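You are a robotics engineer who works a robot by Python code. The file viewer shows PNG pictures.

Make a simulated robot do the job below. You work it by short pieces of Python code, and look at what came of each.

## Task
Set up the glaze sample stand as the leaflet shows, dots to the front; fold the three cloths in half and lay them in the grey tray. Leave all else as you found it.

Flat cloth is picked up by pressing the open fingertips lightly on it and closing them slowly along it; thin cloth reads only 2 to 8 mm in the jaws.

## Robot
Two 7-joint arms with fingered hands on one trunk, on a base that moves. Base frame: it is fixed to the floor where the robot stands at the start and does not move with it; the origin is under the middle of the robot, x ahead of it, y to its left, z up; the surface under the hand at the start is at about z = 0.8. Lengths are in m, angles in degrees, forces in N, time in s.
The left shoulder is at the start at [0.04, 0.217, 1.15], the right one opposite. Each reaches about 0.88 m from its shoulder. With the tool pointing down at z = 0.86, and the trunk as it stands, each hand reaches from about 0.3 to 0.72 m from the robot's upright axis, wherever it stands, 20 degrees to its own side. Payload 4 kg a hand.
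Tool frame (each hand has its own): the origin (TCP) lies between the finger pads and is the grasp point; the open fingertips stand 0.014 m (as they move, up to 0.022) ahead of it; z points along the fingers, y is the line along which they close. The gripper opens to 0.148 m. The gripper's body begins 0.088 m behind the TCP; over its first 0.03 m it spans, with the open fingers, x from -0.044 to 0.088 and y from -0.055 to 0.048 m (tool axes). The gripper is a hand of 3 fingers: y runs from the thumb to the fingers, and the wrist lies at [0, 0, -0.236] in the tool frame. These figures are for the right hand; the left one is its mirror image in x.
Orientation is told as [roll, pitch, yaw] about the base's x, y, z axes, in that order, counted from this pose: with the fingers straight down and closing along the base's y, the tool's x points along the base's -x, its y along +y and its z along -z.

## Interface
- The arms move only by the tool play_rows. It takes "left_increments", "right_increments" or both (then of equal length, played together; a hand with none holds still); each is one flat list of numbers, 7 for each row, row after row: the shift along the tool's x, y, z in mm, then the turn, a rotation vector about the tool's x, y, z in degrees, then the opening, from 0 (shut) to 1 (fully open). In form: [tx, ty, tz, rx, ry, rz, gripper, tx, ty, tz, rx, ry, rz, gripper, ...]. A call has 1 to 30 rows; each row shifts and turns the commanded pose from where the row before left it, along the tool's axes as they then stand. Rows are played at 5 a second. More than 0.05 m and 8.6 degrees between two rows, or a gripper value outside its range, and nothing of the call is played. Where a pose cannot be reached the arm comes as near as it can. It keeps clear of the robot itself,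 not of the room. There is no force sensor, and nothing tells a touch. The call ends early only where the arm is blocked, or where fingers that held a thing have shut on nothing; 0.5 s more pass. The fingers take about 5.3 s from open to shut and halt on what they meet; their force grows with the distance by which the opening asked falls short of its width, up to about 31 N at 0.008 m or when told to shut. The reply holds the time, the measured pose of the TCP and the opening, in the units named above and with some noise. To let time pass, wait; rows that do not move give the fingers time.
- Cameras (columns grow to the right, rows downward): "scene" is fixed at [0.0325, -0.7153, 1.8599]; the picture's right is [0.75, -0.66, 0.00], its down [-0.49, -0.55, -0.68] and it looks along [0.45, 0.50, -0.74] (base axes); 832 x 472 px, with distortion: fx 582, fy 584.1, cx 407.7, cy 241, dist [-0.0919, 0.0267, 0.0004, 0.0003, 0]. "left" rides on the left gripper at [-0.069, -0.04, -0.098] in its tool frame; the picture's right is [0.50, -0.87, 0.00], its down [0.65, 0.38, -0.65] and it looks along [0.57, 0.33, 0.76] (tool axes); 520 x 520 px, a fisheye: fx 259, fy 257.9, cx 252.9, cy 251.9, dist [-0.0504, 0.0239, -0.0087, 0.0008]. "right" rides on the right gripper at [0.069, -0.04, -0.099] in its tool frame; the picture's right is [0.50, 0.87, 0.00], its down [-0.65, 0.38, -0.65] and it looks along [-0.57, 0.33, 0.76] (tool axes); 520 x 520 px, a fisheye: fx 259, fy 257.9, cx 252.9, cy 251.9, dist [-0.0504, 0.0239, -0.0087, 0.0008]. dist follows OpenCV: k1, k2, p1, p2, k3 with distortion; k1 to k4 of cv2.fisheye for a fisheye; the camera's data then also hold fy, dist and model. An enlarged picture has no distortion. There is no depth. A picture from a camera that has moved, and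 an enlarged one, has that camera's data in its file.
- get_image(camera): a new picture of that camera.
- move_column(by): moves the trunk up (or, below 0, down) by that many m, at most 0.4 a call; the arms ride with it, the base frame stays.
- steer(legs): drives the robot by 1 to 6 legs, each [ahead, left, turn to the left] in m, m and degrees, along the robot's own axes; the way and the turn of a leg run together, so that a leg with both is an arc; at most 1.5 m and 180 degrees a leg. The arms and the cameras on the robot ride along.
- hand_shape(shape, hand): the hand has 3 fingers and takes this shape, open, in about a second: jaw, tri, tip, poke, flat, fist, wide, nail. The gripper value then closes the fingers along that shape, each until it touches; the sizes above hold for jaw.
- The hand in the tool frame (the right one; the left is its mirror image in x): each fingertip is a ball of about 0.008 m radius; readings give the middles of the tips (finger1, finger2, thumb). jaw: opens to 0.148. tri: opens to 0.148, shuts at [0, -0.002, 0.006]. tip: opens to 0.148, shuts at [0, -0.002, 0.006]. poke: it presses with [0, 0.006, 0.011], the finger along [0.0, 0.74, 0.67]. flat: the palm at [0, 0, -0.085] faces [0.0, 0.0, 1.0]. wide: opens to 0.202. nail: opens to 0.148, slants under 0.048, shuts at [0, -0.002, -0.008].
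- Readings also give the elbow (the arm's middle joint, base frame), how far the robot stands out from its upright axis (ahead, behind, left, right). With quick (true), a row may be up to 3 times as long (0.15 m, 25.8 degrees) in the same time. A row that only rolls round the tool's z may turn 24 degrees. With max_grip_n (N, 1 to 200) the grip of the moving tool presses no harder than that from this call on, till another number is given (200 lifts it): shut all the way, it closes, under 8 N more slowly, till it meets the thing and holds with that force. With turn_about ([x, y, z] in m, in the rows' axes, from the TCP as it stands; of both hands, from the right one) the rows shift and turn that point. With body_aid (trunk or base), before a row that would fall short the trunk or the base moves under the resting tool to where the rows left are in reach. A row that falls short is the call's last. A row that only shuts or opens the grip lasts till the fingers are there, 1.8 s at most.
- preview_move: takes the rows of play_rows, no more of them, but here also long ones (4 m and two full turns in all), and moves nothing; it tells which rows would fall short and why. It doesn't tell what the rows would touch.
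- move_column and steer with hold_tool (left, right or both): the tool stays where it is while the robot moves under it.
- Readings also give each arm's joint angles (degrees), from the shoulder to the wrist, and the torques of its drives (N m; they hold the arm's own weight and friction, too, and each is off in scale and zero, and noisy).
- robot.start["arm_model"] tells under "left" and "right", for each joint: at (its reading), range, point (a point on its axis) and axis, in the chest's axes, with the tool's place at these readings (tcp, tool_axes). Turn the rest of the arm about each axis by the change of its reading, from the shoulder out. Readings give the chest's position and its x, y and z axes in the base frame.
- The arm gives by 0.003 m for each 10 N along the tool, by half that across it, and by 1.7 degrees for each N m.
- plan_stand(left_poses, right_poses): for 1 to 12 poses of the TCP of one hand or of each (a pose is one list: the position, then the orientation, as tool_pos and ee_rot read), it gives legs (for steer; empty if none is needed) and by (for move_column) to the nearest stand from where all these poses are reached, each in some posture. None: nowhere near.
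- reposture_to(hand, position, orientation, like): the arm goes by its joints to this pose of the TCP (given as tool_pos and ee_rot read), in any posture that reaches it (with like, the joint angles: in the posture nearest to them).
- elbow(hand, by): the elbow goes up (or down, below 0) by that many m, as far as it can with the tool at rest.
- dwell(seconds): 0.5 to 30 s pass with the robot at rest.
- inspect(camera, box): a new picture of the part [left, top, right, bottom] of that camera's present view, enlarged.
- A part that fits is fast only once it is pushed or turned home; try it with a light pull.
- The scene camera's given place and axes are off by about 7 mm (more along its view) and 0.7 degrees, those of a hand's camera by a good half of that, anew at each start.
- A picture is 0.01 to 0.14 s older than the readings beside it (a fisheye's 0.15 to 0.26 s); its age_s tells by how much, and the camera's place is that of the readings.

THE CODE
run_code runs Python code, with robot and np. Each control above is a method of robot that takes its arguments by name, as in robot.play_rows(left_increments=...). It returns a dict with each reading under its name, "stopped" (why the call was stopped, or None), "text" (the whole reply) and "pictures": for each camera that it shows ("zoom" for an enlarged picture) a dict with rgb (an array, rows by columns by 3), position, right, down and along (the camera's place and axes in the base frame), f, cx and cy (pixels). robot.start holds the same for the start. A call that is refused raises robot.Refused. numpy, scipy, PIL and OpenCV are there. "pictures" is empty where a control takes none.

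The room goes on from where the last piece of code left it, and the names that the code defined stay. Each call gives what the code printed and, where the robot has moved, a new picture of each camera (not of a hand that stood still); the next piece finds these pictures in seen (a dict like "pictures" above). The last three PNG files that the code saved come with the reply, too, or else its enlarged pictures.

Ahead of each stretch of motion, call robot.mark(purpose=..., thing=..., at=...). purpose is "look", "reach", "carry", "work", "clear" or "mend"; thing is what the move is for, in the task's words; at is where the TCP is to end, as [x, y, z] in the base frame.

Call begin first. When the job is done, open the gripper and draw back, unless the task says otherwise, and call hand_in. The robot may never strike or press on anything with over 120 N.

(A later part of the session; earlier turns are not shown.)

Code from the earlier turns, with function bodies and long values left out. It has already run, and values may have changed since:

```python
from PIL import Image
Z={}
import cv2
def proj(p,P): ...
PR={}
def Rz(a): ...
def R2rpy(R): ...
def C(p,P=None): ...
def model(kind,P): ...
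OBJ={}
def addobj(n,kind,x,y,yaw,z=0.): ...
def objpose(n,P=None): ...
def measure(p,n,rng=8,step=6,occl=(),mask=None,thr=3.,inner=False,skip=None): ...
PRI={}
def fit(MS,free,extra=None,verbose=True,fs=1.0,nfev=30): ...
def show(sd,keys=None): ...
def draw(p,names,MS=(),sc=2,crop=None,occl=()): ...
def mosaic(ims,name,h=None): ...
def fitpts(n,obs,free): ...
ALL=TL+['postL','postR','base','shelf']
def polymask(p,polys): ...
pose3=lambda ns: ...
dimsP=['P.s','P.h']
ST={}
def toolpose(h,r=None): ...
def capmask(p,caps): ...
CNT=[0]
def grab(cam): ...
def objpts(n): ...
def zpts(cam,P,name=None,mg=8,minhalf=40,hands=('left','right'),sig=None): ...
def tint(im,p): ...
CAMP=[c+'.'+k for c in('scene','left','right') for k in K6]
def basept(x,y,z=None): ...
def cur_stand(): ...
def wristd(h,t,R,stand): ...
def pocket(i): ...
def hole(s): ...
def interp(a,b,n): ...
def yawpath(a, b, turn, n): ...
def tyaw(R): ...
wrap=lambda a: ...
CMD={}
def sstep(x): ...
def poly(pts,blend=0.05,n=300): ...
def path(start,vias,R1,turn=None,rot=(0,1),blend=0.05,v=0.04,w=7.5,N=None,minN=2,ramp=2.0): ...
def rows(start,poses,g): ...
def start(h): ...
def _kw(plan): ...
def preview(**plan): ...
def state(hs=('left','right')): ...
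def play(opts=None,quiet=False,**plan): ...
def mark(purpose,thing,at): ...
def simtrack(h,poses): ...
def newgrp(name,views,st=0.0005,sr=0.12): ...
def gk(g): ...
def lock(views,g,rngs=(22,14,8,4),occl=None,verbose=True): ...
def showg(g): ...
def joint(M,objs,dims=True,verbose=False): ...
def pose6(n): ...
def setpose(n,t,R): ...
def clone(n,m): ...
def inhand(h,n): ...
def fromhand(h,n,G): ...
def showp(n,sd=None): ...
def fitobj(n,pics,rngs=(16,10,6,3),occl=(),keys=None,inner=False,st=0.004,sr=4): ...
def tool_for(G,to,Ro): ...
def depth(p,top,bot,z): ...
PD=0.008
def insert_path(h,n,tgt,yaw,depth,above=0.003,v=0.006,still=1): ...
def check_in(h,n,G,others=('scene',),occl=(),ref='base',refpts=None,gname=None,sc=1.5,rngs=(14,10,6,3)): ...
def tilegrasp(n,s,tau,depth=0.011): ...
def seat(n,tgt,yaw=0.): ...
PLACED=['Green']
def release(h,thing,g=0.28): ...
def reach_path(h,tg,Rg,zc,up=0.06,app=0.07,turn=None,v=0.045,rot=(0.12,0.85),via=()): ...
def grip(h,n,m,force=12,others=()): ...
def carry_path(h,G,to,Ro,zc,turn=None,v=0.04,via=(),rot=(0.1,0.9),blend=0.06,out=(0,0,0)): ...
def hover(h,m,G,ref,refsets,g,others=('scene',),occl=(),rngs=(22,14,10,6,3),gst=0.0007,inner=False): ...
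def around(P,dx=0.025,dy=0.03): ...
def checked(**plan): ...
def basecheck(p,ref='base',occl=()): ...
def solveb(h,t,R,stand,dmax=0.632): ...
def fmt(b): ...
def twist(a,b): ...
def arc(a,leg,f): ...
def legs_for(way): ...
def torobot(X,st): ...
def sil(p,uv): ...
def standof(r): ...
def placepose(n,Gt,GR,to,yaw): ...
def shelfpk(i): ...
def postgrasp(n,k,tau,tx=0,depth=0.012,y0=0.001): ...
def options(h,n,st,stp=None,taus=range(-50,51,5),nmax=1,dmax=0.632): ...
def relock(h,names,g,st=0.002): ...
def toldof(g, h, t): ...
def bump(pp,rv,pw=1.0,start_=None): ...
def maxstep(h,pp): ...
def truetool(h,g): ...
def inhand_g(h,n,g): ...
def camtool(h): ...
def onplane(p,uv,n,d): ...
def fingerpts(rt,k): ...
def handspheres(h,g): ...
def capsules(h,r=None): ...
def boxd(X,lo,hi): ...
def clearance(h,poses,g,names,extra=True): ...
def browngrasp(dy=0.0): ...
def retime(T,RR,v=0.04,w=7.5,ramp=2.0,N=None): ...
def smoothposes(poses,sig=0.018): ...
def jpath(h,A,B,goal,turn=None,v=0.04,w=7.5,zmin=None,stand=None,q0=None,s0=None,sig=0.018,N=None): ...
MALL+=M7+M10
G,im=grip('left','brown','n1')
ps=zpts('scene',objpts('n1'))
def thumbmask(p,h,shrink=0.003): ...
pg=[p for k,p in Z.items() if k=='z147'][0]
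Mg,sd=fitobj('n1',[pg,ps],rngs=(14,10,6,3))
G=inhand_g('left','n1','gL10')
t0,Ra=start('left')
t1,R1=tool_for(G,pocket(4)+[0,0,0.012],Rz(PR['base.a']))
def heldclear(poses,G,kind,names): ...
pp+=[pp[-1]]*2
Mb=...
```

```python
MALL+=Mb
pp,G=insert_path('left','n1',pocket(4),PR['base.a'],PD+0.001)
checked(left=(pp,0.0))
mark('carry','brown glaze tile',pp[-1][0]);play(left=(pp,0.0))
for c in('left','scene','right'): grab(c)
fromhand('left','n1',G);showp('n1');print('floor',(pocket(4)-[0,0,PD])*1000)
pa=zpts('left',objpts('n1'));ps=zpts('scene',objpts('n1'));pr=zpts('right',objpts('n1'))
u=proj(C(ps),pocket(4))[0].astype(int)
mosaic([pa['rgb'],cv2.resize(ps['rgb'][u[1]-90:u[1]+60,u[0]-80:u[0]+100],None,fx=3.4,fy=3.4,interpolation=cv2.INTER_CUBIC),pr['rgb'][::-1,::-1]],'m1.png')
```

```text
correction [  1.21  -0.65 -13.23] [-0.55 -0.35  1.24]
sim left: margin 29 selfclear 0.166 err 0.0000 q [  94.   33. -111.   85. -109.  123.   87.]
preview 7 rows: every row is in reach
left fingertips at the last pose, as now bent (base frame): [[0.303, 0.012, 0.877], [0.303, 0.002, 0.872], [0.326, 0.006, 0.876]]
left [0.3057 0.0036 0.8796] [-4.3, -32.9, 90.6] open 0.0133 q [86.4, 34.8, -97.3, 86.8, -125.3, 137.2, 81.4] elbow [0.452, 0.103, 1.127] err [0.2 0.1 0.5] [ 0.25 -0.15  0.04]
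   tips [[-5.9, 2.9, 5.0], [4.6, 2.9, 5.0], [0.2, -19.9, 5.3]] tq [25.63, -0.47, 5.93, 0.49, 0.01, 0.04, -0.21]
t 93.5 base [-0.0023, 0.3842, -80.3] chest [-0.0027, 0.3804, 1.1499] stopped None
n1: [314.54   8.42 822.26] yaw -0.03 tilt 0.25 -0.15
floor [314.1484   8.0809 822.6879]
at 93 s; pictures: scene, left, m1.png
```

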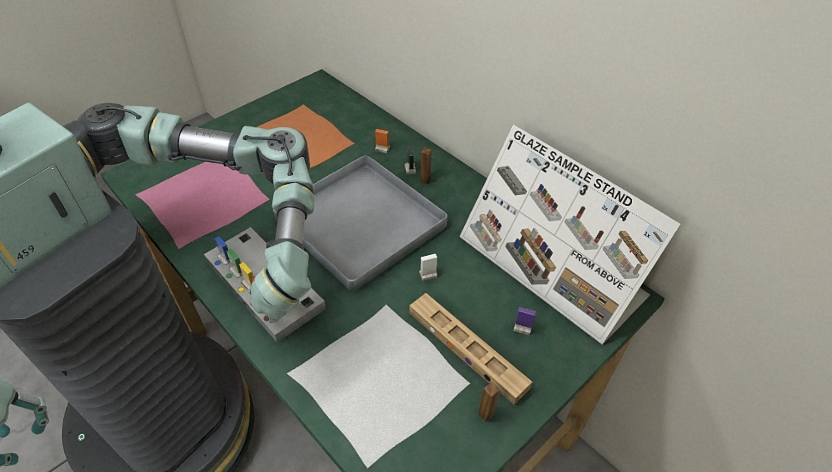

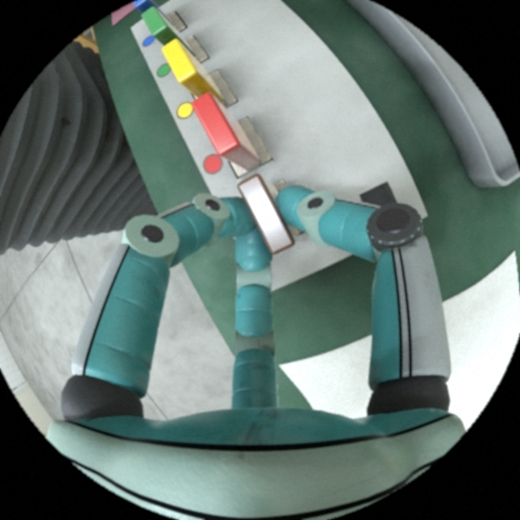

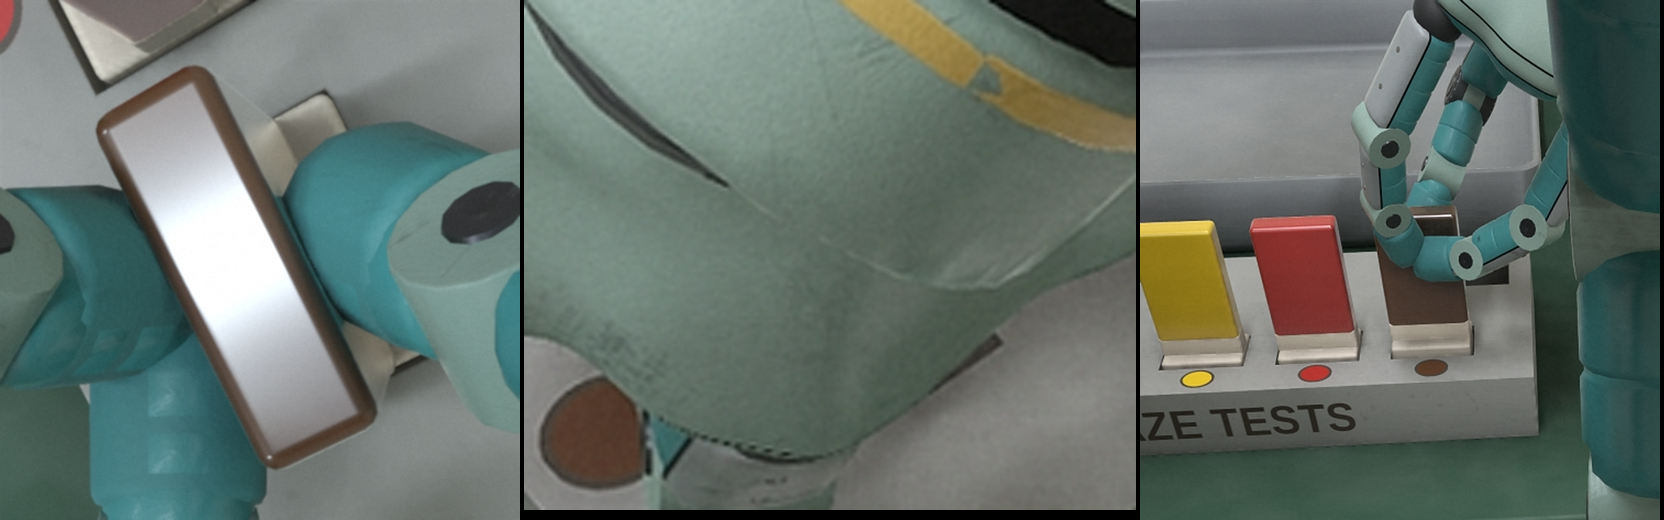

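```python
addobj('Brown','tile',0,0,0);seat('Brown',pocket(4)-[0,0,PD]);PLACED.append('Brown')
EVERY=['blue','black','orange','brown','green','red','purple','yellow','white','postL','postR','base','shelf']
sd=joint(MALL,EVERY);show(sd,pose3(['base','postL','black','orange'])+CAMP+['zt']+dimsP+['B.s'])
st=cur_stand()
for tau in(-22,-25,-28):
    tg,Rg=postgrasp('postL',2,tau,y0=0.002);print(tau,wristd('left',tg,Rg,st),clearance('left',[(tg-Rg[:,2]*u,Rg) for u in np.linspace(0,0.06,7)],0.36,['postL','black','orange']))
tg,Rg=postgrasp('postL',2,-26,y0=0.002,depth=0.014);pre=tg-Rg[:,2]*0.042
t0,Ra=start('left')
pp=jpath('left',(t0+[0.012,-0.005,0.08],Ra),(pre-Rg[:,2]*0.04+[-0.02,0,0],Rg),(pre,Rg));pp+=[pp[-1]]*2
print(np.array([p[0] for p in pp]).round(3)[::2].tolist())
print(maxstep('left',pp),clearance('left',pp,0.3,['orange','black','postL']+PLACED));checked(left=(pp,0.36))
```

```text
base.x=344.25(0.41) base.y=112.13(0.37) base.a=-0.04(0.08) postL.x=861.25(0.59) postL.y=115.26(0.76) postL.a=25.74(0.68) black.x=862.11(0.63) black.y=177.09(0.77) black.a=-33.88(0.40) orange.x=863.80(0.73) orange.y=295.44(0.81) orange.a=28.72(0.43) scene.tx=1.88(1.29) scene.ty=1.83(1.38) scene.tz=5.14(1.11) scene.rx=-0.38(0.05) scene.ry=0.56(0.06) scene.rz=0.68(0.06) left.tx=-0.75(0.74) left.ty=6.72(0.90) left.tz=6.59(1.03) left.rx=0.05(0.09) left.ry=-0.12(0.09) left.rz=0.43(0.09) right.tx=-0.97(0.43) right.ty=0.24(0.90) right.tz=2.38(0.87) right.rx=0.05(0.08) right.ry=0.11(0.09) right.rz=-0.18(0.08) zt=801.07(1.20) P.s=21.67(0.16) P.h=104.68(0.26) B.s=22.87(0.15)
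-22 0.6372500603399127 {'postL': 7, 'black': 27}
-25 0.6299315904598666 {'postL': 7, 'black': 26}
-28 0.6229977125271657 {'postL': 6, 'black': 25, 'tray': 38}
jpath [  97.   35. -101.   85. -123.  145.   73.] -> [  93.   93.  -87.   62. -110.   83.   50.] turn 28
[[0.307, 0.003, 0.889], [0.325, -0.004, 0.955], [0.401, -0.023, 0.96], [0.481, -0.027, 0.961], [0.56, -0.016, 0.962], [0.635, 0.008, 0.963], [0.706, 0.045, 0.964], [0.77, 0.092, 0.965], [0.83, 0.142, 0.958], [0.855, 0.133, 0.93], [0.855, 0.133, 0.93]]
(np.float64(39.87310079865873), np.float64(6.365849082408411)) {'Brown': 9, 'Red': 15, 'postL': 21}
sim left: margin 29 selfclear 0.164 err 0.0000 q [ 88.  86. -90.  47. -99.  76.  44.]
preview 21 rows: every row is in reach
left fingertips at the last pose, as now bent (base frame): [[0.851, 0.136, 0.923], [0.855, 0.127, 0.928], [0.874, 0.141, 0.926]]
at 93 s; pictures: scene
```

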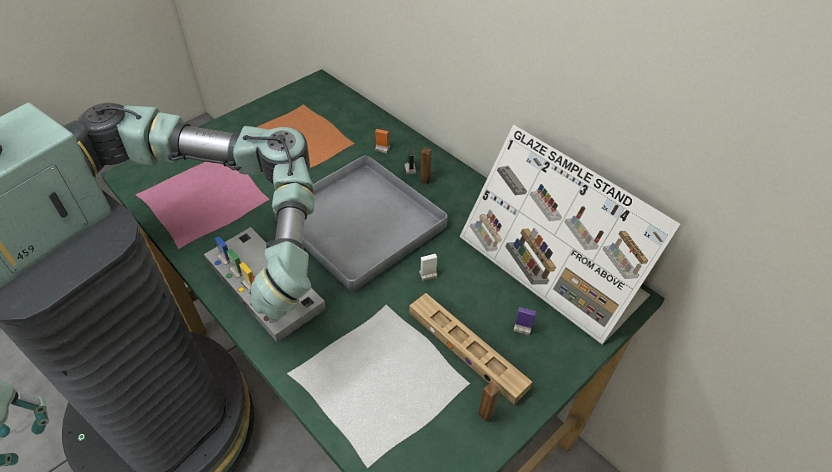

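```python
release('left','brown glaze tile',0.24)
mark('reach','post',tg);r=play(left=(pp,[0.24]*4+[0.36]*(len(pp)-4)))
M12=relock('left',['postL'],'gL12')
tt=toldof('gL12','left',tg);print((tt-tg)*1000)
```

```text
left [0.8551 0.134  0.9305] [-0.2, 26.2, 115.9] open 0.0542 q [82.8, 87.3, -83.5, 50.2, -101.4, 76.4, 45.3] elbow [0.583, 0.398, 1.148] err [0.  1.3 1. ] [-0.1  -0.25  0.24]
   tips [[-30.4, 16.8, 5.4], [30.1, 16.9, 6.1], [-0.4, -33.9, 6.0]] tq [8.88, 2.24, 5.38, 0.99, 0.12, -0.37, -0.13]
t 100.4 base [-0.0023, 0.3842, -80.3] chest [-0.0007, 0.3822, 1.1498] stopped None
postL@z164:168/0.21
gL12 [0.59 0.73 0.99] [-0.06  0.02  0.04]
[-0.644  -0.6399 -1.1209]
at 100 s; pictures: scene, left, m1.png
```

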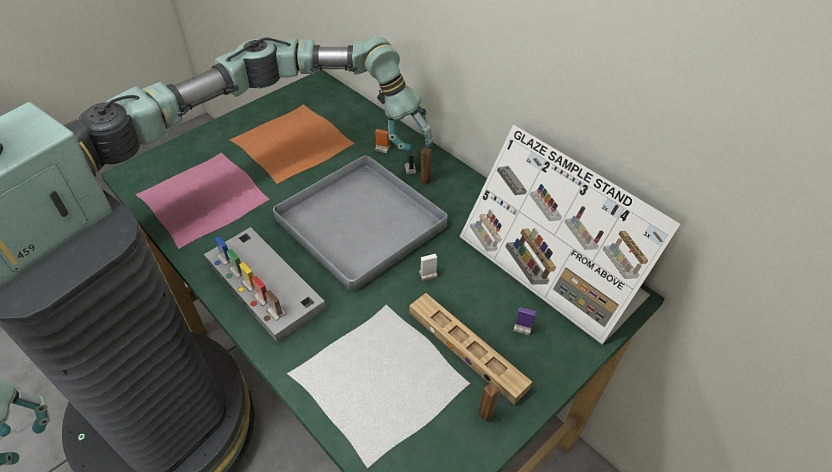

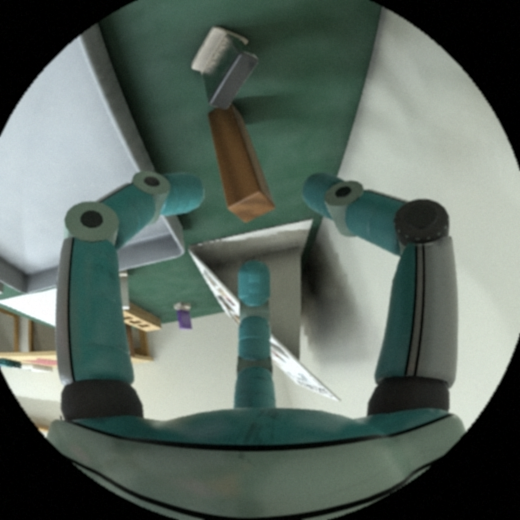

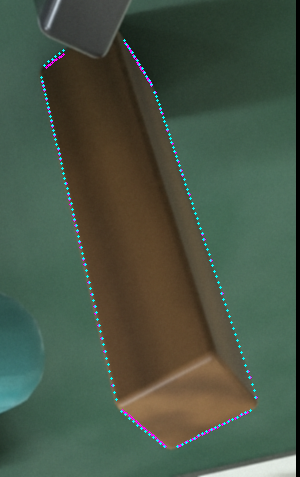

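```python
CMD['left']=toolpose('left')
pp=path(start('left'),[tt],Rg,v=0.014,ramp=1.5);checked(left=(pp,0.36));play(left=(pp,0.36),quiet=True)
CMD['left']=toolpose('left');play(dict(max_grip_n=12),left=([start('left')],0.0))
for c in('left','scene'): grab(c)
clone('postL','p1');pg=zpts('left',objpts('p1'),sig=2.,mg=14);ps=zpts('scene',objpts('p1'));pg['grp']='gL12'
Mg,sd=fitobj('p1',[pg,ps],rngs=(24,16,10,6,3),occl=['black']);showp('postL');showp('p1',sd)
mosaic([tint(draw(pg,['p1'],Mg,1.4),pg),draw(ps,['p1'],Mg,sc=2.2,crop=50)],'m1.png')
```

```text
sim left: margin 38 selfclear 0.234 err 0.0000 q [ 75.  81. -82.  40. -93.  71.  41.]
preview 5 rows: every row is in reach
left fingertips at the last pose, as now bent (base frame): [[0.837, 0.131, 0.872], [0.86, 0.082, 0.899], [0.894, 0.128, 0.885]]
left [0.8624 0.1159 0.8906] [-0.1, 25.9, 115.8] open 0.0112 q [76.8, 81.8, -84.6, 41.4, -92.8, 70.6, 41.9] elbow [0.583, 0.364, 1.135] err [0.2 0.8 0. ] [ 0.04 -0.08  0.14]
   tips [[-17.1, 8.0, 3.9], [15.3, 8.4, 4.4], [-0.5, 0.1, 3.1]] tq [11.89, 3.61, 4.47, -0.34, 0.21, -0.29, -0.11]
t 105.4 base [-0.0023, 0.3842, -80.3] chest [-0.0006, 0.382, 1.1498] stopped None
p1@z167:16/1.25 p1@z168:8/1.05
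postL: [861.25 115.26 801.07] yaw 25.74 tilt 0.00 0.00
p1: [864.73 113.38 800.32] yaw 25.86 tilt -0.44 -0.27 sd 0.90 1.23 0.84 3.07 1.01 0.80
at 105 s; pictures: scene, left, m1.png
```

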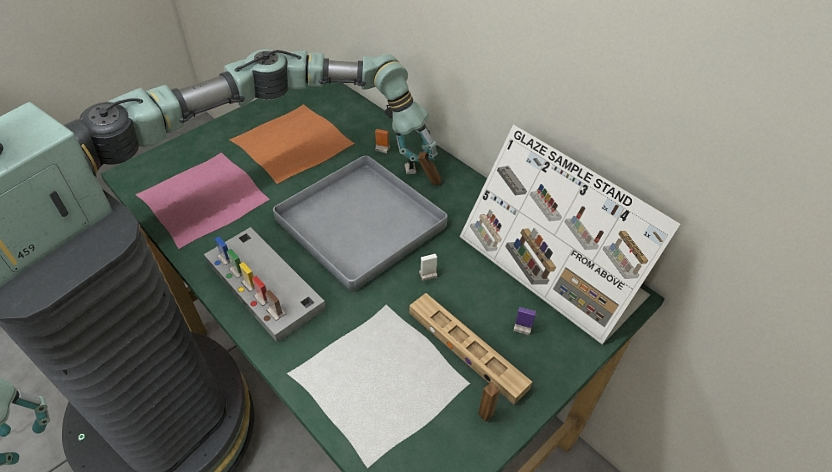

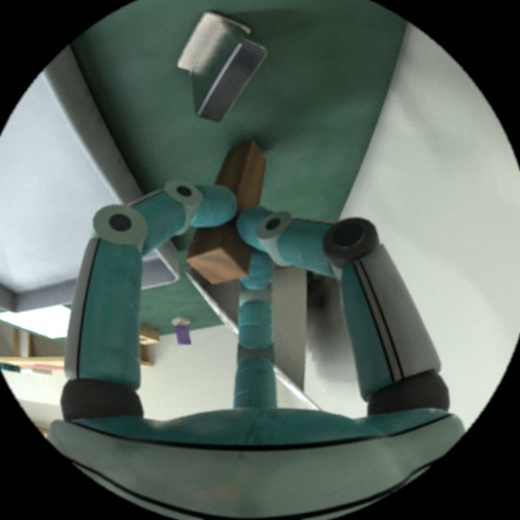

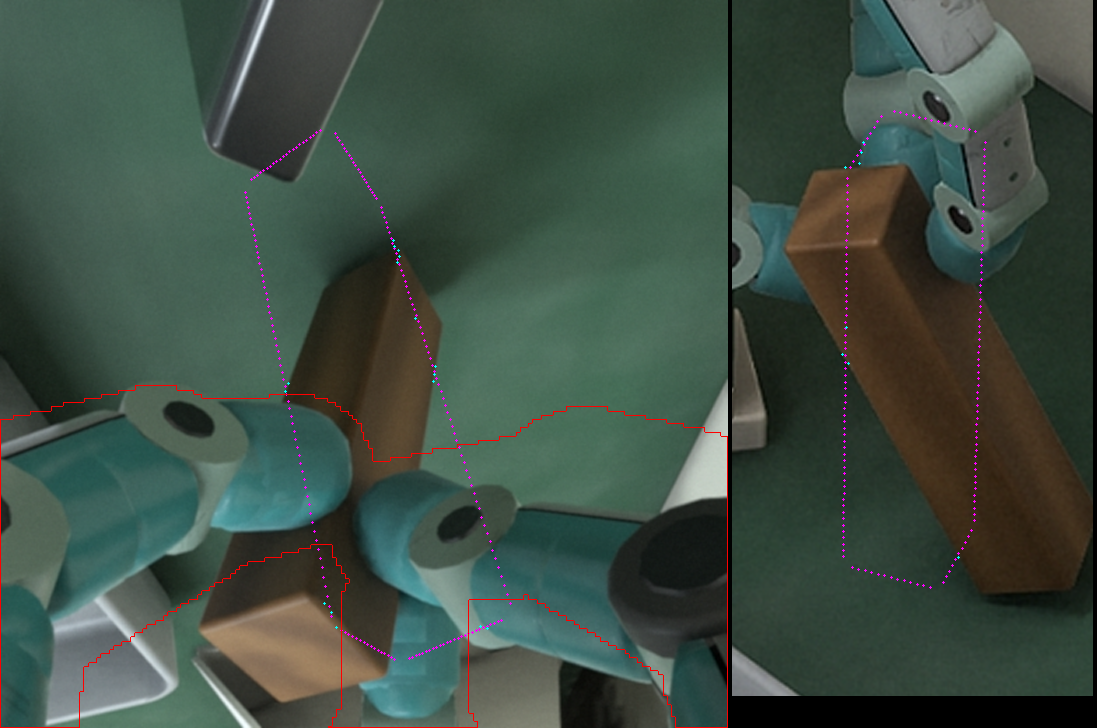

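```python
s_=PR['P.s']/2;h_=PR['P.h']
# corners picked in the hand picture (sc 1.4)
t,R=toolpose('left')
Rp=R@np.diag([1,-1,-1.])   # post z = -tool z
setpose('p1',t+R@[0,0.012,0.09],Rp)
obs=[(pg,[s_,s_,h_],None)]
uv=lambda a:np.array(a)/1.4
top={'A':uv((306,593)),'B':uv((199,632)),'C':uv((281,704)),'D':uv((388,672))};bot={'A':uv((402,251)),'B':uv((326,288)),'D':uv((443,324))}
# A: corner between thumb face (tool -y => post +y) and camera side (tool -x => post -x)
loc={'A':(-s_,s_),'B':(-s_,-s_),'C':(s_,-s_),'D':(s_,s_)}
obs=[(pg,[*loc[k],h_],top[k]) for k in top]+[(pg,[*loc[k],0],bot[k]) for k in bot]
print(fitpts('p1',obs,pose6('p1')).round(1));showp('p1')
pg['mask']=thumbmask(pg,'left',0.001)|capmask(pg,[(a,b,r-0.002) for a,b,r in capsules('left')[:3]]);ps['mask']=None
Mg,sd=fitobj('p1',[pg,ps],rngs=(10,6,3),inner=True);showp('p1',sd)
to,Ro=objpose('p1');tt_,RR_=truetool('left','gL12')
print('tips in post frame',(((tt_+np.array(ST['left_fingertips'])@RR_.T)-to)@Ro*1000).round(1))
G=inhand_g('left','p1','gL12');print(G[0]*1000,G[1],'lowest',objpts('p1')[:,2].min())
mosaic([draw(pg,['p1'],Mg,1.4),draw(ps,['p1'],Mg,sc=2.2,crop=50)],'m1.png')
```

```text
[ 0.5  0.8 -1.1 -1.7  1.5 -2.2 -0.4  2.4 -1.5 -2.  -1.   1.7  1.8  1.1]
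p1: [877.72  85.64 807.56] yaw -60.93 tilt -13.63 -19.61
p1@z167:209/0.56 p1@z168:164/0.39
p1: [876.96  87.21 808.68] yaw -63.16 tilt -13.88 -19.31 sd 0.22 0.40 0.18 0.97 0.28 0.17
tips in post frame [[-17.2   8.2  83.8]
 [ 15.2   8.9  86. ]
 [ -0.9  16.7  84.4]]
[-7.1077  0.366  88.8758] [[ 0.9961  0.0351  0.0814]
 [ 0.019  -0.9814  0.1912]
 [ 0.0866 -0.1889 -0.9782]] lowest 0.8027845413809184
at 105 s; pictures: m1.png
```

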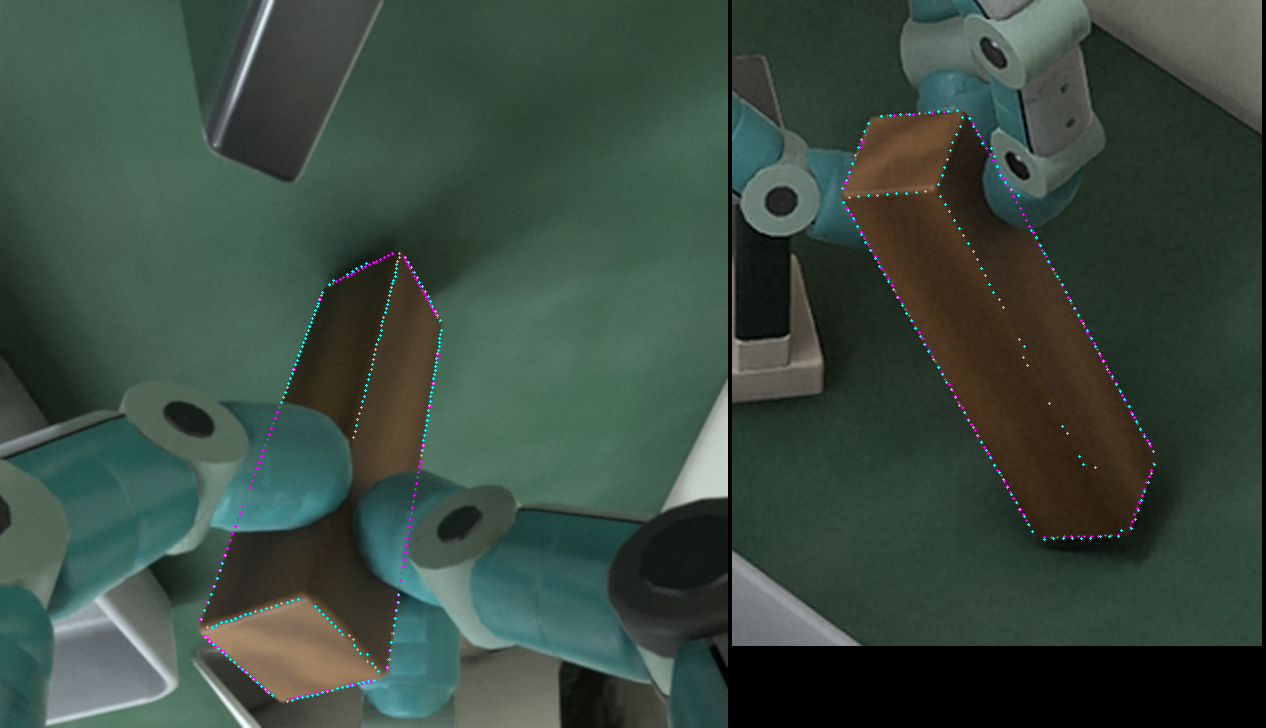

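```python
CMD['left']=toolpose('left');t0,Ra=start('left')
for k in range(4):
    t1,R1=tool_for(G,hole(-1)+[0,0,0.010],Rz(PR['base.a']+k*np.pi/2));print(k,t1,R2rpy(R1),fmt(solveb('left',t1,R1,cur_stand())))
t1,R1=tool_for(G,hole(-1)+[0,0,0.010],Rz(PR['base.a']+2*np.pi/2))
pp=jpath('left',(t0+[-0.025,0,0.085],Ra),(t1+[0.0,0,0.05],R1),(t1,R1),v=0.035,w=7);pp+=[pp[-1]]*2
print(np.array([p[0] for p in pp]).round(3)[::2].tolist())
print(len(pp),clearance('left',pp,0.15,['orange','black','base']+PLACED),heldclear(pp,G,'post',['orange','black','white']+PLACED));checked(left=(pp,0.0))
```

```text
0 [0.3786 0.0015 0.9282] [  11.0579    4.668  -178.0177] 0.050 d0.37 [110, 60, -114, 123, -124, 91, -152]
1 [ 0.3618 -0.0166  0.9282] [ 11.0579   4.668  -88.0177] 0.089 d0.43 [106, 46, -111, 108, -120, 108, -73]
2 [ 0.3798 -0.0333  0.9282] [11.0579  4.668   1.9823] 0.111 d0.50 [99, 49, -102, 91, -110, 111, -4]
3 [ 0.3966 -0.0153  0.9282] [11.0579  4.668  91.9823] 0.095 d0.44 [89, 65, -88, 106, -113, 98, 93]
jpath [  90.   86.  -82.   54. -113.   86.   48.] -> [ 105.   49. -103.   90. -110.  117.   -7.] turn -115
[[0.86, 0.116, 0.899], [0.842, 0.115, 0.956], [0.799, 0.075, 0.976], [0.746, 0.032, 0.976], [0.689, -0.005, 0.976], [0.631, -0.031, 0.977], [0.573, -0.048, 0.977], [0.518, -0.056, 0.977], [0.467, -0.056, 0.978], [0.42, -0.047, 0.978], [0.381, -0.034, 0.962], [0.38, -0.033, 0.928], [0.38, -0.033, 0.928]]
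25 {'black': 32} {}
sim left: margin 40 selfclear 0.198 err 0.0000 q [ 100.   49. -104.   91. -109.  110.   -3.]
preview 25 rows: every row is in reach
left fingertips at the last pose, as now bent (base frame): [[0.396, -0.022, 0.925], [0.363, -0.023, 0.928], [0.379, -0.031, 0.926]]
at 105 s; pictures: scene
```

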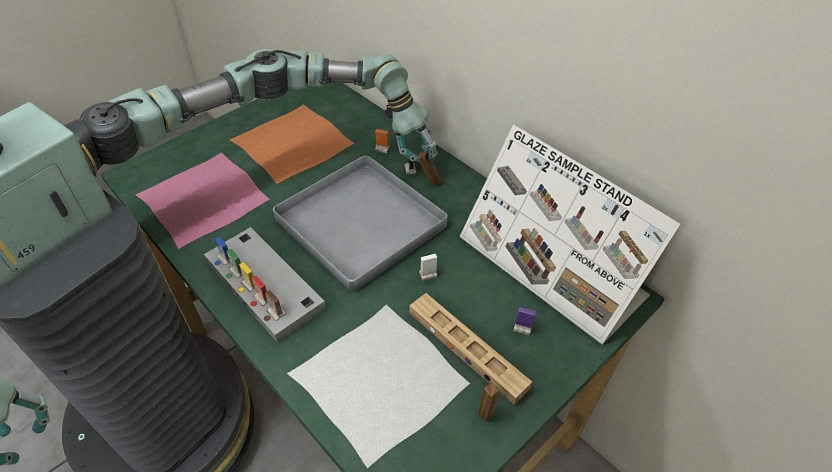

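```python
t1,R1=tool_for(G,hole(-1)+[0,0,0.010],Rz(PR['base.a']+3*np.pi/2))
pp=jpath('left',(t0+[-0.025,0,0.085],Ra),(t1+[0.0,0,0.05],R1),(t1,R1),v=0.035,w=7);pp+=[pp[-1]]*2
print(len(pp),clearance('left',pp,0.15,['orange','black','base']+PLACED),heldclear(pp,G,'post',['orange','black','white']+PLACED));checked(left=(pp,0.0))
mark('carry','post',t1);play(left=(pp,0.0))
Mb,pics=hover('left','p1',G,'base',[around(hole(-1),0.035,0.03),around(basept(0.04,-0.03),0.03,0.05),around(pocket(4),0.04,0.04)],'gL13',('scene',),gst=0.002,inner=True)
print('hole',hole(-1)*1000)
```

```text
jpath [  90.   86.  -82.   54. -113.   86.   48.] -> [  93.   64.  -83.  105. -114.  108.   89.] turn -25
22 {'black': 32} {}
sim left: margin 38 selfclear 0.217 err 0.0000 q [  90.   65.  -88.  106. -113.   98.   93.]
preview 22 rows: every row is in reach
left fingertips at the last pose, as now bent (base frame): [[0.387, 0.003, 0.925], [0.388, -0.03, 0.928], [0.395, -0.014, 0.926]]
left [ 0.3963 -0.0141  0.9294] [11.0, 4.7, 91.8] open 0.0101 q [88.4, 65.4, -85.5, 107.7, -114.1, 99.8, 92.8] elbow [0.563, 0.261, 1.148] err [-0.3  1.2  1.2] [-0.03 -0.06 -0.18]
   tips [[-16.6, 9.1, 4.4], [16.2, 8.5, 5.3], [-0.5, 0.1, 3.1]] tq [18.81, -0.46, 6.74, 0.06, 0.25, -0.09, -0.2]
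t 110.8 base [-0.0023, 0.3842, -80.3] chest [-0.0017, 0.3811, 1.1494] stopped None
base@z171:121/0.43 base@z172:177/0.42 base@z173:113/0.35 base@z174:116/0.38
gL13 [-1.66 -0.33 -1.18] [-0.11 -0.16 -0.22]
p1@z174:268/0.47
p1: [376.37 -14.63 841.22] yaw -87.44 tilt 0.04 0.56
p1@z174:234/1.10 p1@z175:196/0.39
p1: [377.2  -14.13 842.49] yaw -89.94 tilt -0.45 0.95 sd 0.18 0.23 0.14 0.61 0.17 0.14
hole [379.1672 -15.9434 830.7062]
at 111 s; pictures: scene, left, m1.png
```

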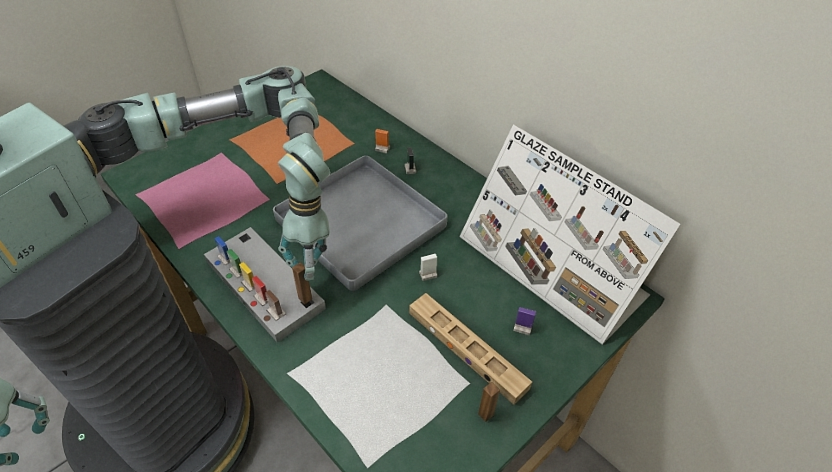

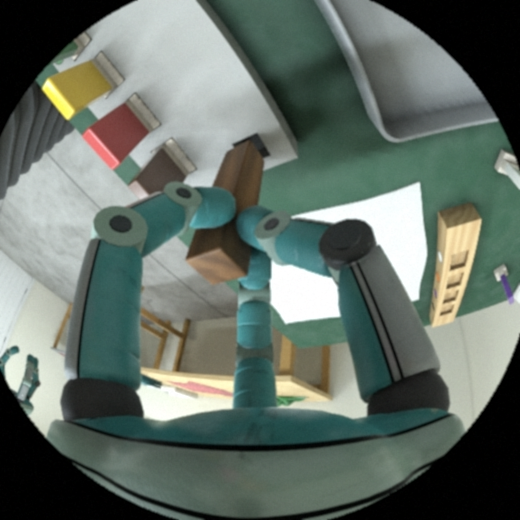

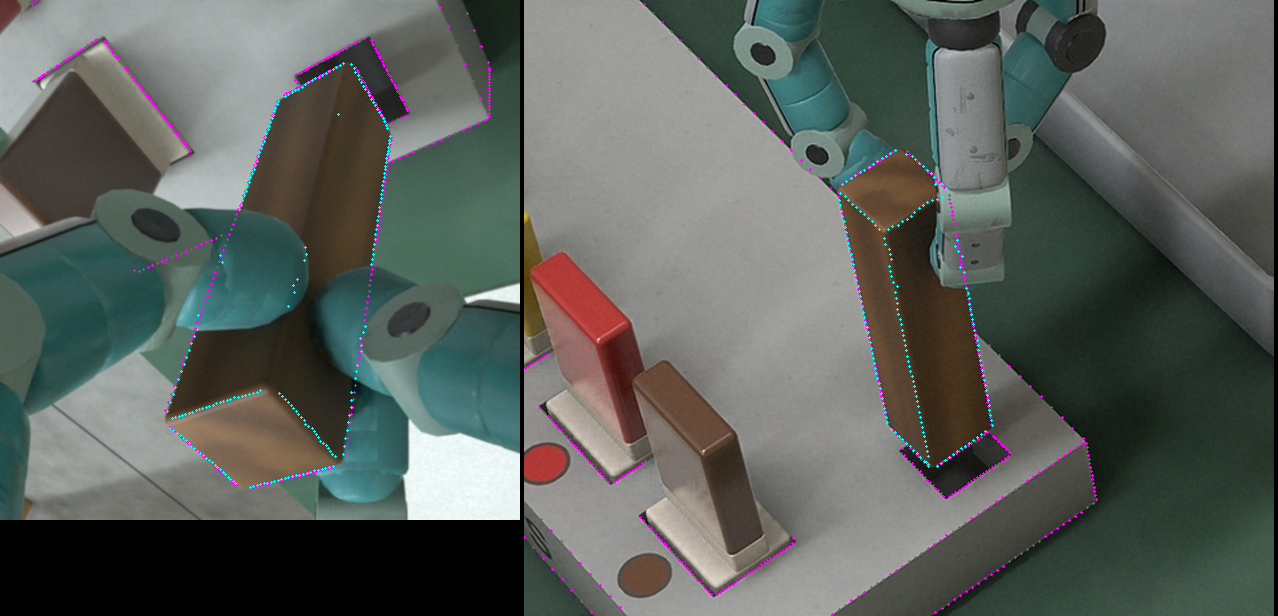

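```python
basecheck(pics[1],occl=['p1'])
FILLED=set(range(12,32))
def lock(views,g,rngs=(22,14,8,4),occl=None,verbose=True):
    keep={k:PRI[k] for k in gk(g)}
    for k in gk(g): PRI[k]=(0,0.004 if k.split('.')[1][0]=='t' else 0.005)
    for r in rngs:
        M=[measure(p,n,r,5,ALL if occl is None else occl,skip=(lambda i,u:i in FILLED) if n=='base' else None) for p,n in views];fit(M,gk(g),fs=r/8,verbose=verbose and r==rngs[-1],nfev=10)
    PRI.update(keep);return [m for m in M if m is not None]
V=[(m['p'],'base') for m in Mb]
t,R=objpose('shelf')
ex=[(zpts('left',objpts('shelf'),sig=2.),'shelf'),(zpts('left',objpts('white'),sig=2.),'white')]
for p,_ in ex: p['grp']='gL13'
M13=lock(V+ex,'gL13',(8,5,3),occl=['p1']+PLACED);showg('gL13')
for m in M13: print(m['p']['name'],{int(i):round(float(np.median(m['r'][m['i']==i])),1) for i in np.unique(m['i'])})
pics[0]['mask']=thumbmask(pics[0],'left',0.001)|capmask(pics[0],[(a,b,r-0.002) for a,b,r in capsules('left')[:3]])
pics[1]['mask']=polymask(pics[1],[[(462,0),(540,0),(540,225),(460,225)]])
for ps_ in([pics[0]],[pics[1]],pics):
    clone('p1','p2');Mg,sd=fitobj('p2',ps_,rngs=(6,4,3),occl=PLACED);showp('p2',sd)
print('hole',hole(-1)*1000)
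mosaic([draw(m['p'],[m['n']],M13,0.9,None,['p1']+PLACED) for m in M13[:4]],'m1.png')
```

```text
bb@z175:294/0.05
shift of base [-0.06 -0.09 -0.02]
base@z171:95/0.14 base@z172:69/0.10 base@z173:12/0.08 base@z174:72/0.08 shelf@z176:121/0.29 white@z177:66/0.16
gL13 [-1.01  0.57  0.51] [-0.1   0.01  0.01]
z171 {1: -0.2, 6: -0.5, 7: 0.2, 10: 0.0, 36: -0.1, 37: -0.0, 38: -0.0, 39: -0.0}
z172 {1: -0.0, 5: 0.2, 6: 0.1, 7: 0.0, 36: 0.4, 37: 0.2, 38: -0.0, 39: 0.3}
z173 {5: 0.2, 38: 0.0, 39: -0.1}
z174 {1: -0.0, 6: -0.4, 7: -0.0, 10: -0.1, 36: 0.1, 37: 0.0, 38: -0.1, 39: -0.1}
z176 {2: -0.1, 3: 0.5, 4: 0.0, 5: 0.4, 7: -0.2, 9: 0.7, 11: -0.3, 12: 0.6, 13: 0.1, 14: -0.2, 15: 0.2, 16: 0.5, 17: 0.4, 18: -0.1, 19: 0.1, 20: 0.5, 21: 0.4, 22: 0.2, 23: 0.2, 24: 0.7, 25: 0.5, 26: 0.4}
z177 {1: -0.2, 2: 0.0, 5: 0.1, 6: -0.1, 9: 0.1, 10: -0.2, 14: 0.4, 17: -0.2, 18: 0.4}
p2@z174:158/0.20
p2: [376.81 -14.08 842.99] yaw -88.92 tilt 0.12 0.67 sd 0.27 0.27 0.56 1.23 0.36 0.34
p2@z175:127/0.07
p2: [377.38 -14.02 842.74] yaw -88.81 tilt -0.29 0.82 sd 0.99 2.03 3.00 0.97 0.31 0.19
p2@z174:159/0.53 p2@z175:127/0.31
p2: [377.15 -14.08 843.32] yaw -89.42 tilt -0.10 0.78 sd 0.15 0.19 0.13 0.77 0.16 0.13
hole [379.1672 -15.9434 830.7062]
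at 111 s; pictures: m1.png
```

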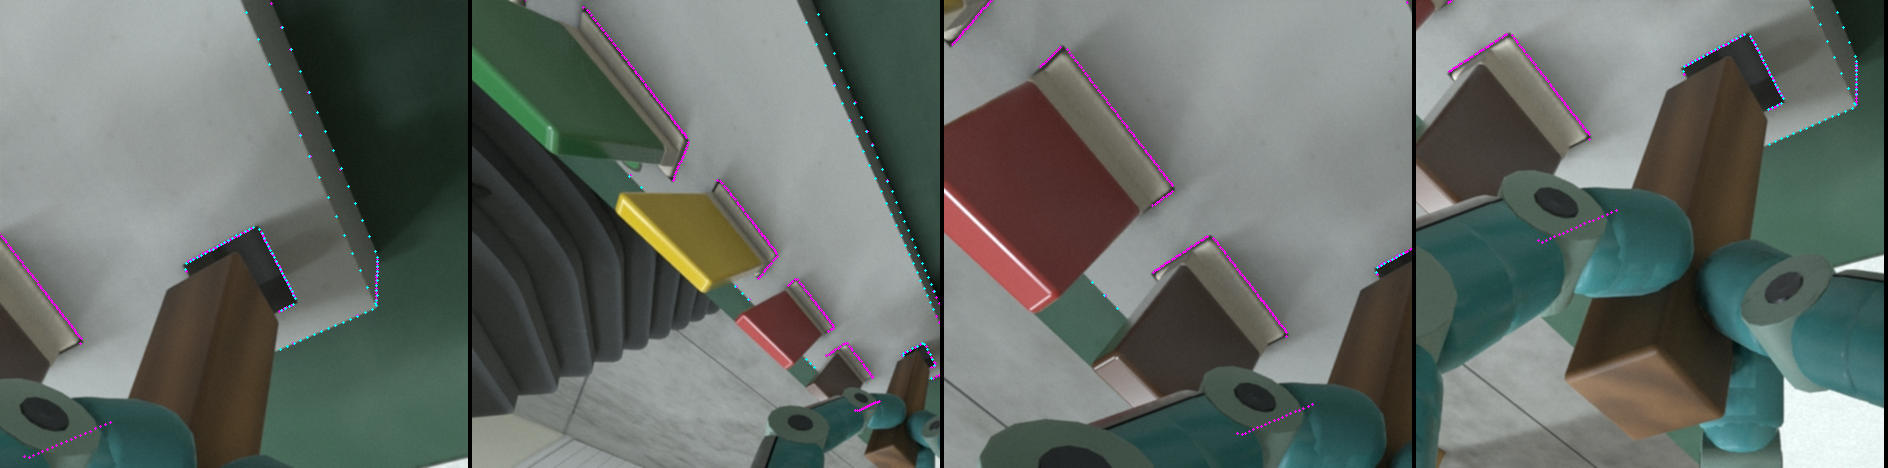

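```python
clone('p2','p1')
def approach(h,n,tgt,yaw,above,v=0.005,still=2):
    pp,G=insert_path(h,n,tgt,yaw,0,above,v);k=max(2,int(np.ceil(above/0.004)))
    a=pp[:len(pp)-1-k];return a+[a[-1]]*still,G
pp,G=approach('left','p1',hole(-1),PR['base.a'],0.0025)
mark('carry','post',pp[-1][0]-[0,0,0.025]);play(left=(pp,0.0))
def postmeas(h,m,G,g,refsets,smask,extra=(),ref='base'):
    for c in (h,'scene'): grab(c)
    fromhand(h,m,G);pa=zpts(h,objpts(m),sig=2.);V=[(zpts(h,P,sig=2.),ref) for P in refsets]+[(dict(pa),ref)]+[(zpts(h,objpts(n),sig=2.),n) for n in extra]
    newgrp(g,V+[(pa,m)],0.002);M=lock(V,g,(12,8,5,3),occl=[m]+PLACED);showg(g)
    ps=zpts('scene',objpts(m));cp=capsules(h);near=0 if (np.array(ST[h+'_fingertips'])[0][0]>0)==(h=='right') else 3
    pa['mask']=thumbmask(pa,h,0.001)|capmask(pa,[(a,b,r-0.002) for a,b,r in cp[near:near+3]]);ps['mask']=smask(ps) if smask else None
    fitobj(m,[pa],rngs=(14,10,6,3),occl=PLACED);showp(m)
    clone(m,'p2');fitobj('p2',[ps],rngs=(6,4,3),occl=PLACED,st=0.001);showp('p2')
    Mg,sd=fitobj(m,[pa,ps],rngs=(6,4,3),occl=PLACED);showp(m,sd)
    mosaic([draw(pa,[m,ref],Mg,1.5,None,PLACED+[m]),draw(ps,[m,ref],Mg,2,None,PLACED+[m])[100:900,500:1200]],'m1.png');return M,[pa,ps]
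M14,pics=postmeas('left','p1',G,'gL14',[around(hole(-1),0.035,0.03),around(basept(0.04,-0.03),0.03,0.05)],lambda p:polymask(p,[[(462,0),(540,0),(540,225),(460,225)]]),['shelf','white'])
print('hole',hole(-1)*1000)
```

```text
correction [  2.01  -1.87 -12.62] [ 0.1  -0.79 -0.62]
left [ 0.3971 -0.0159  0.9195] [10.3, 4.6, 91.2] open 0.0101 q [87.4, 65.0, -85.9, 107.4, -115.0, 98.9, 92.7] elbow [0.562, 0.258, 1.144] err [-0.   0.4 -0. ] [0.02 0.09 0.08]
   tips [[-17.0, 8.8, 3.8], [16.2, 8.5, 5.3], [0.4, -0.1, 3.6]] tq [19.73, -0.36, 6.52, 0.47, 0.13, 0.0, -0.23]
t 112.4 base [-0.0023, 0.3842, -80.3] chest [-0.0018, 0.3811, 1.1494] stopped None
base@z181:87/0.14 base@z182:62/0.10 base@z180:67/0.09 shelf@z183:126/0.30 white@z184:64/0.13
gL14 [-0.53  0.3   0.47] [-0.11  0.03  0.01]
p1@z180:160/0.63
p1: [380.75 -14.32 832.78] yaw -89.70 tilt 1.11 -1.15
p2@z185:126/0.10
p2: [379.29 -15.22 831.73] yaw -89.32 tilt -0.45 0.42
p1@z180:157/0.22 p1@z185:115/0.11
p1: [379.02 -15.75 833.18] yaw -89.29 tilt -0.08 0.24 sd 0.18 0.30 0.13 0.78 0.21 0.14
hole [379.1672 -15.9434 830.7062]
at 112 s; pictures: scene, left, m1.png
```

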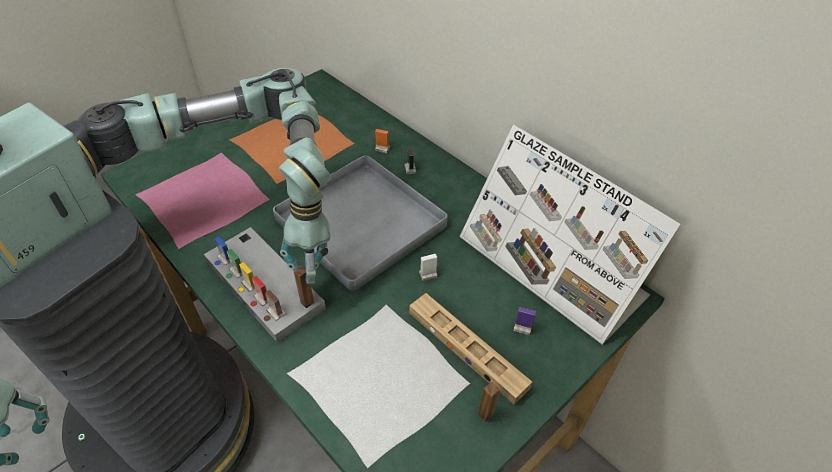

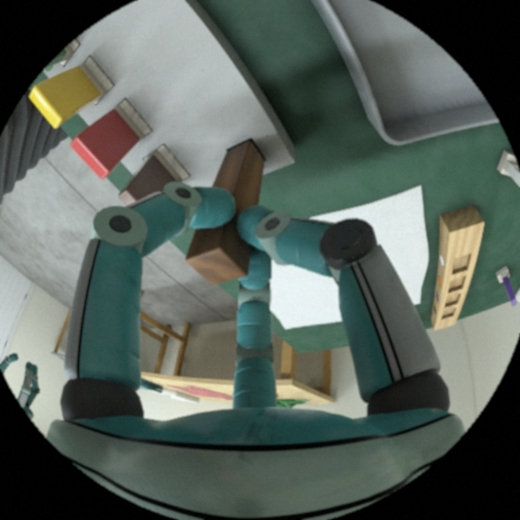

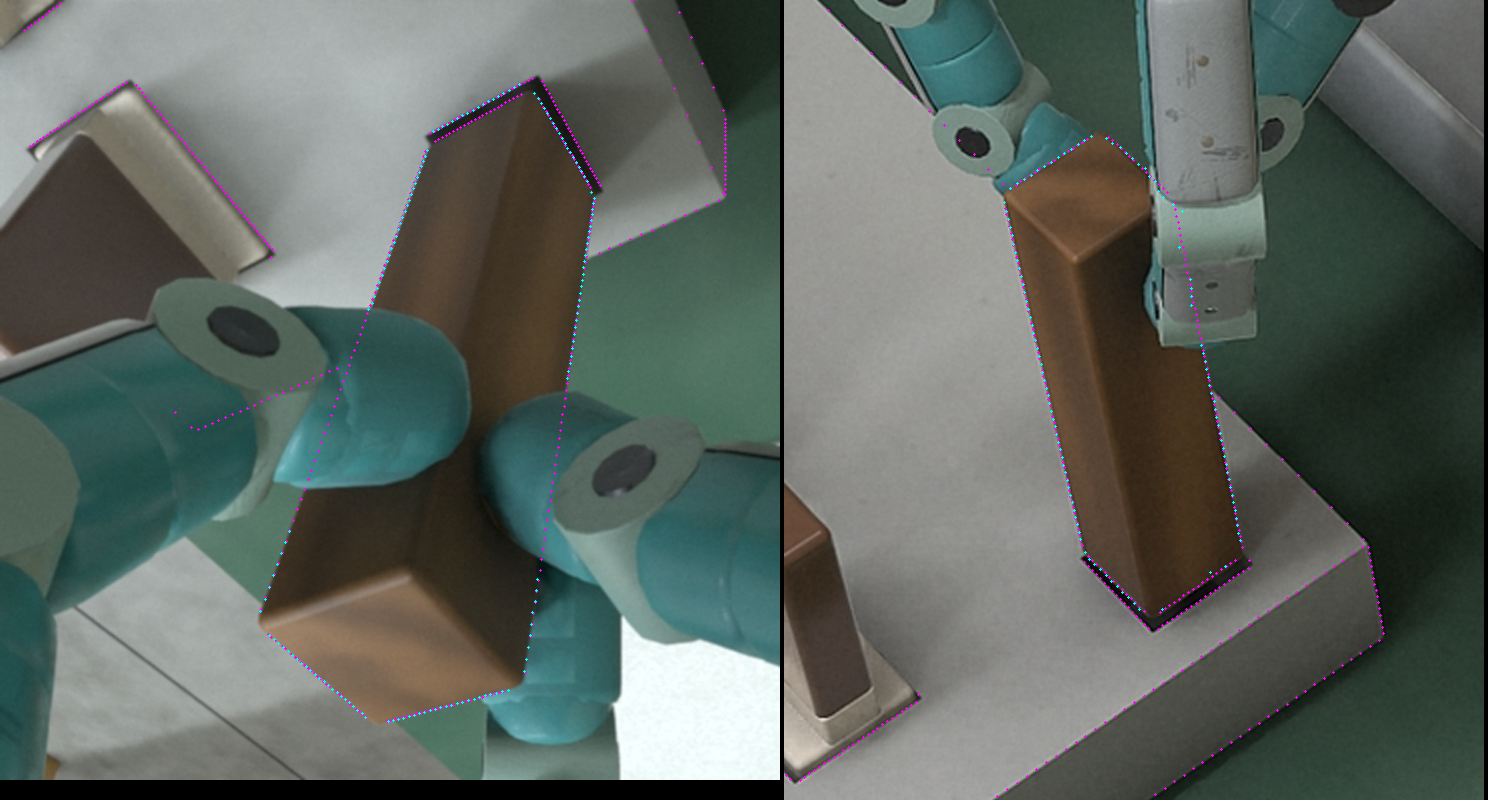

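```python
MALL+=M13+M14
def straight_in(h,n,tgt,depth,step=0.0035,corr=True):
    CMD[h]=toolpose(h);G=inhand(h,n);t,R=CMD[h];d=tgt-objpose(n)[0];d0=np.r_[d[:2],0]*corr;tot=-d[2]+depth
    k=int(np.ceil(tot/step));pp=[(t+d0-[0,0,tot*f],R) for f in np.linspace(0,1,k+1)[1:]]
    return pp+[pp[-1]],G
pp,G=straight_in('left','p1',hole(-1),0.022+0.0008)
mark('carry','post',pp[-1][0]);play(left=(pp,0.0))
grab('scene');fromhand('left','p1',G);showp('p1');ps=zpts('scene',objpts('p1'));ps['mask']=None
Mg,sd=fitobj('p1',[ps],rngs=(8,5,3),occl=PLACED+['base'],st=0.001,keys=['p1.z','p1.rx','p1.ry','p1.a']);showp('p1',sd);print('floor',hole(-1)[2]-0.022)
Image.fromarray(draw(ps,['p1'],Mg,2,60,['base'])).save('m1.png')
```

```text
left [ 0.3974 -0.0162  0.8951] [10.3, 4.6, 91.2] open 0.0098 q [84.1, 64.9, -86.1, 107.0, -115.6, 95.4, 93.7] elbow [0.561, 0.258, 1.133] err [ 0.2 -0.1  0.9] [0. 0. 0.]
   tips [[-16.2, 8.7, 4.0], [16.2, 8.5, 5.3], [0.4, -0.1, 3.6]] tq [17.94, -0.04, 5.66, 0.76, 0.07, -0.05, -0.2]
t 114.8 base [-0.0023, 0.3843, -80.3] chest [-0.002, 0.3814, 1.1494] stopped None
p1: [379.32 -16.05 808.78] yaw -89.29 tilt -0.08 0.24
p1@z187:83/0.44
p1: [379.32 -16.05 808.76] yaw -89.80 tilt -0.22 0.10 sd 0.00 0.00 0.99 1.29 0.47 0.25
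floor 0.8087062148002182
at 115 s; pictures: scene, left, m1.png
```

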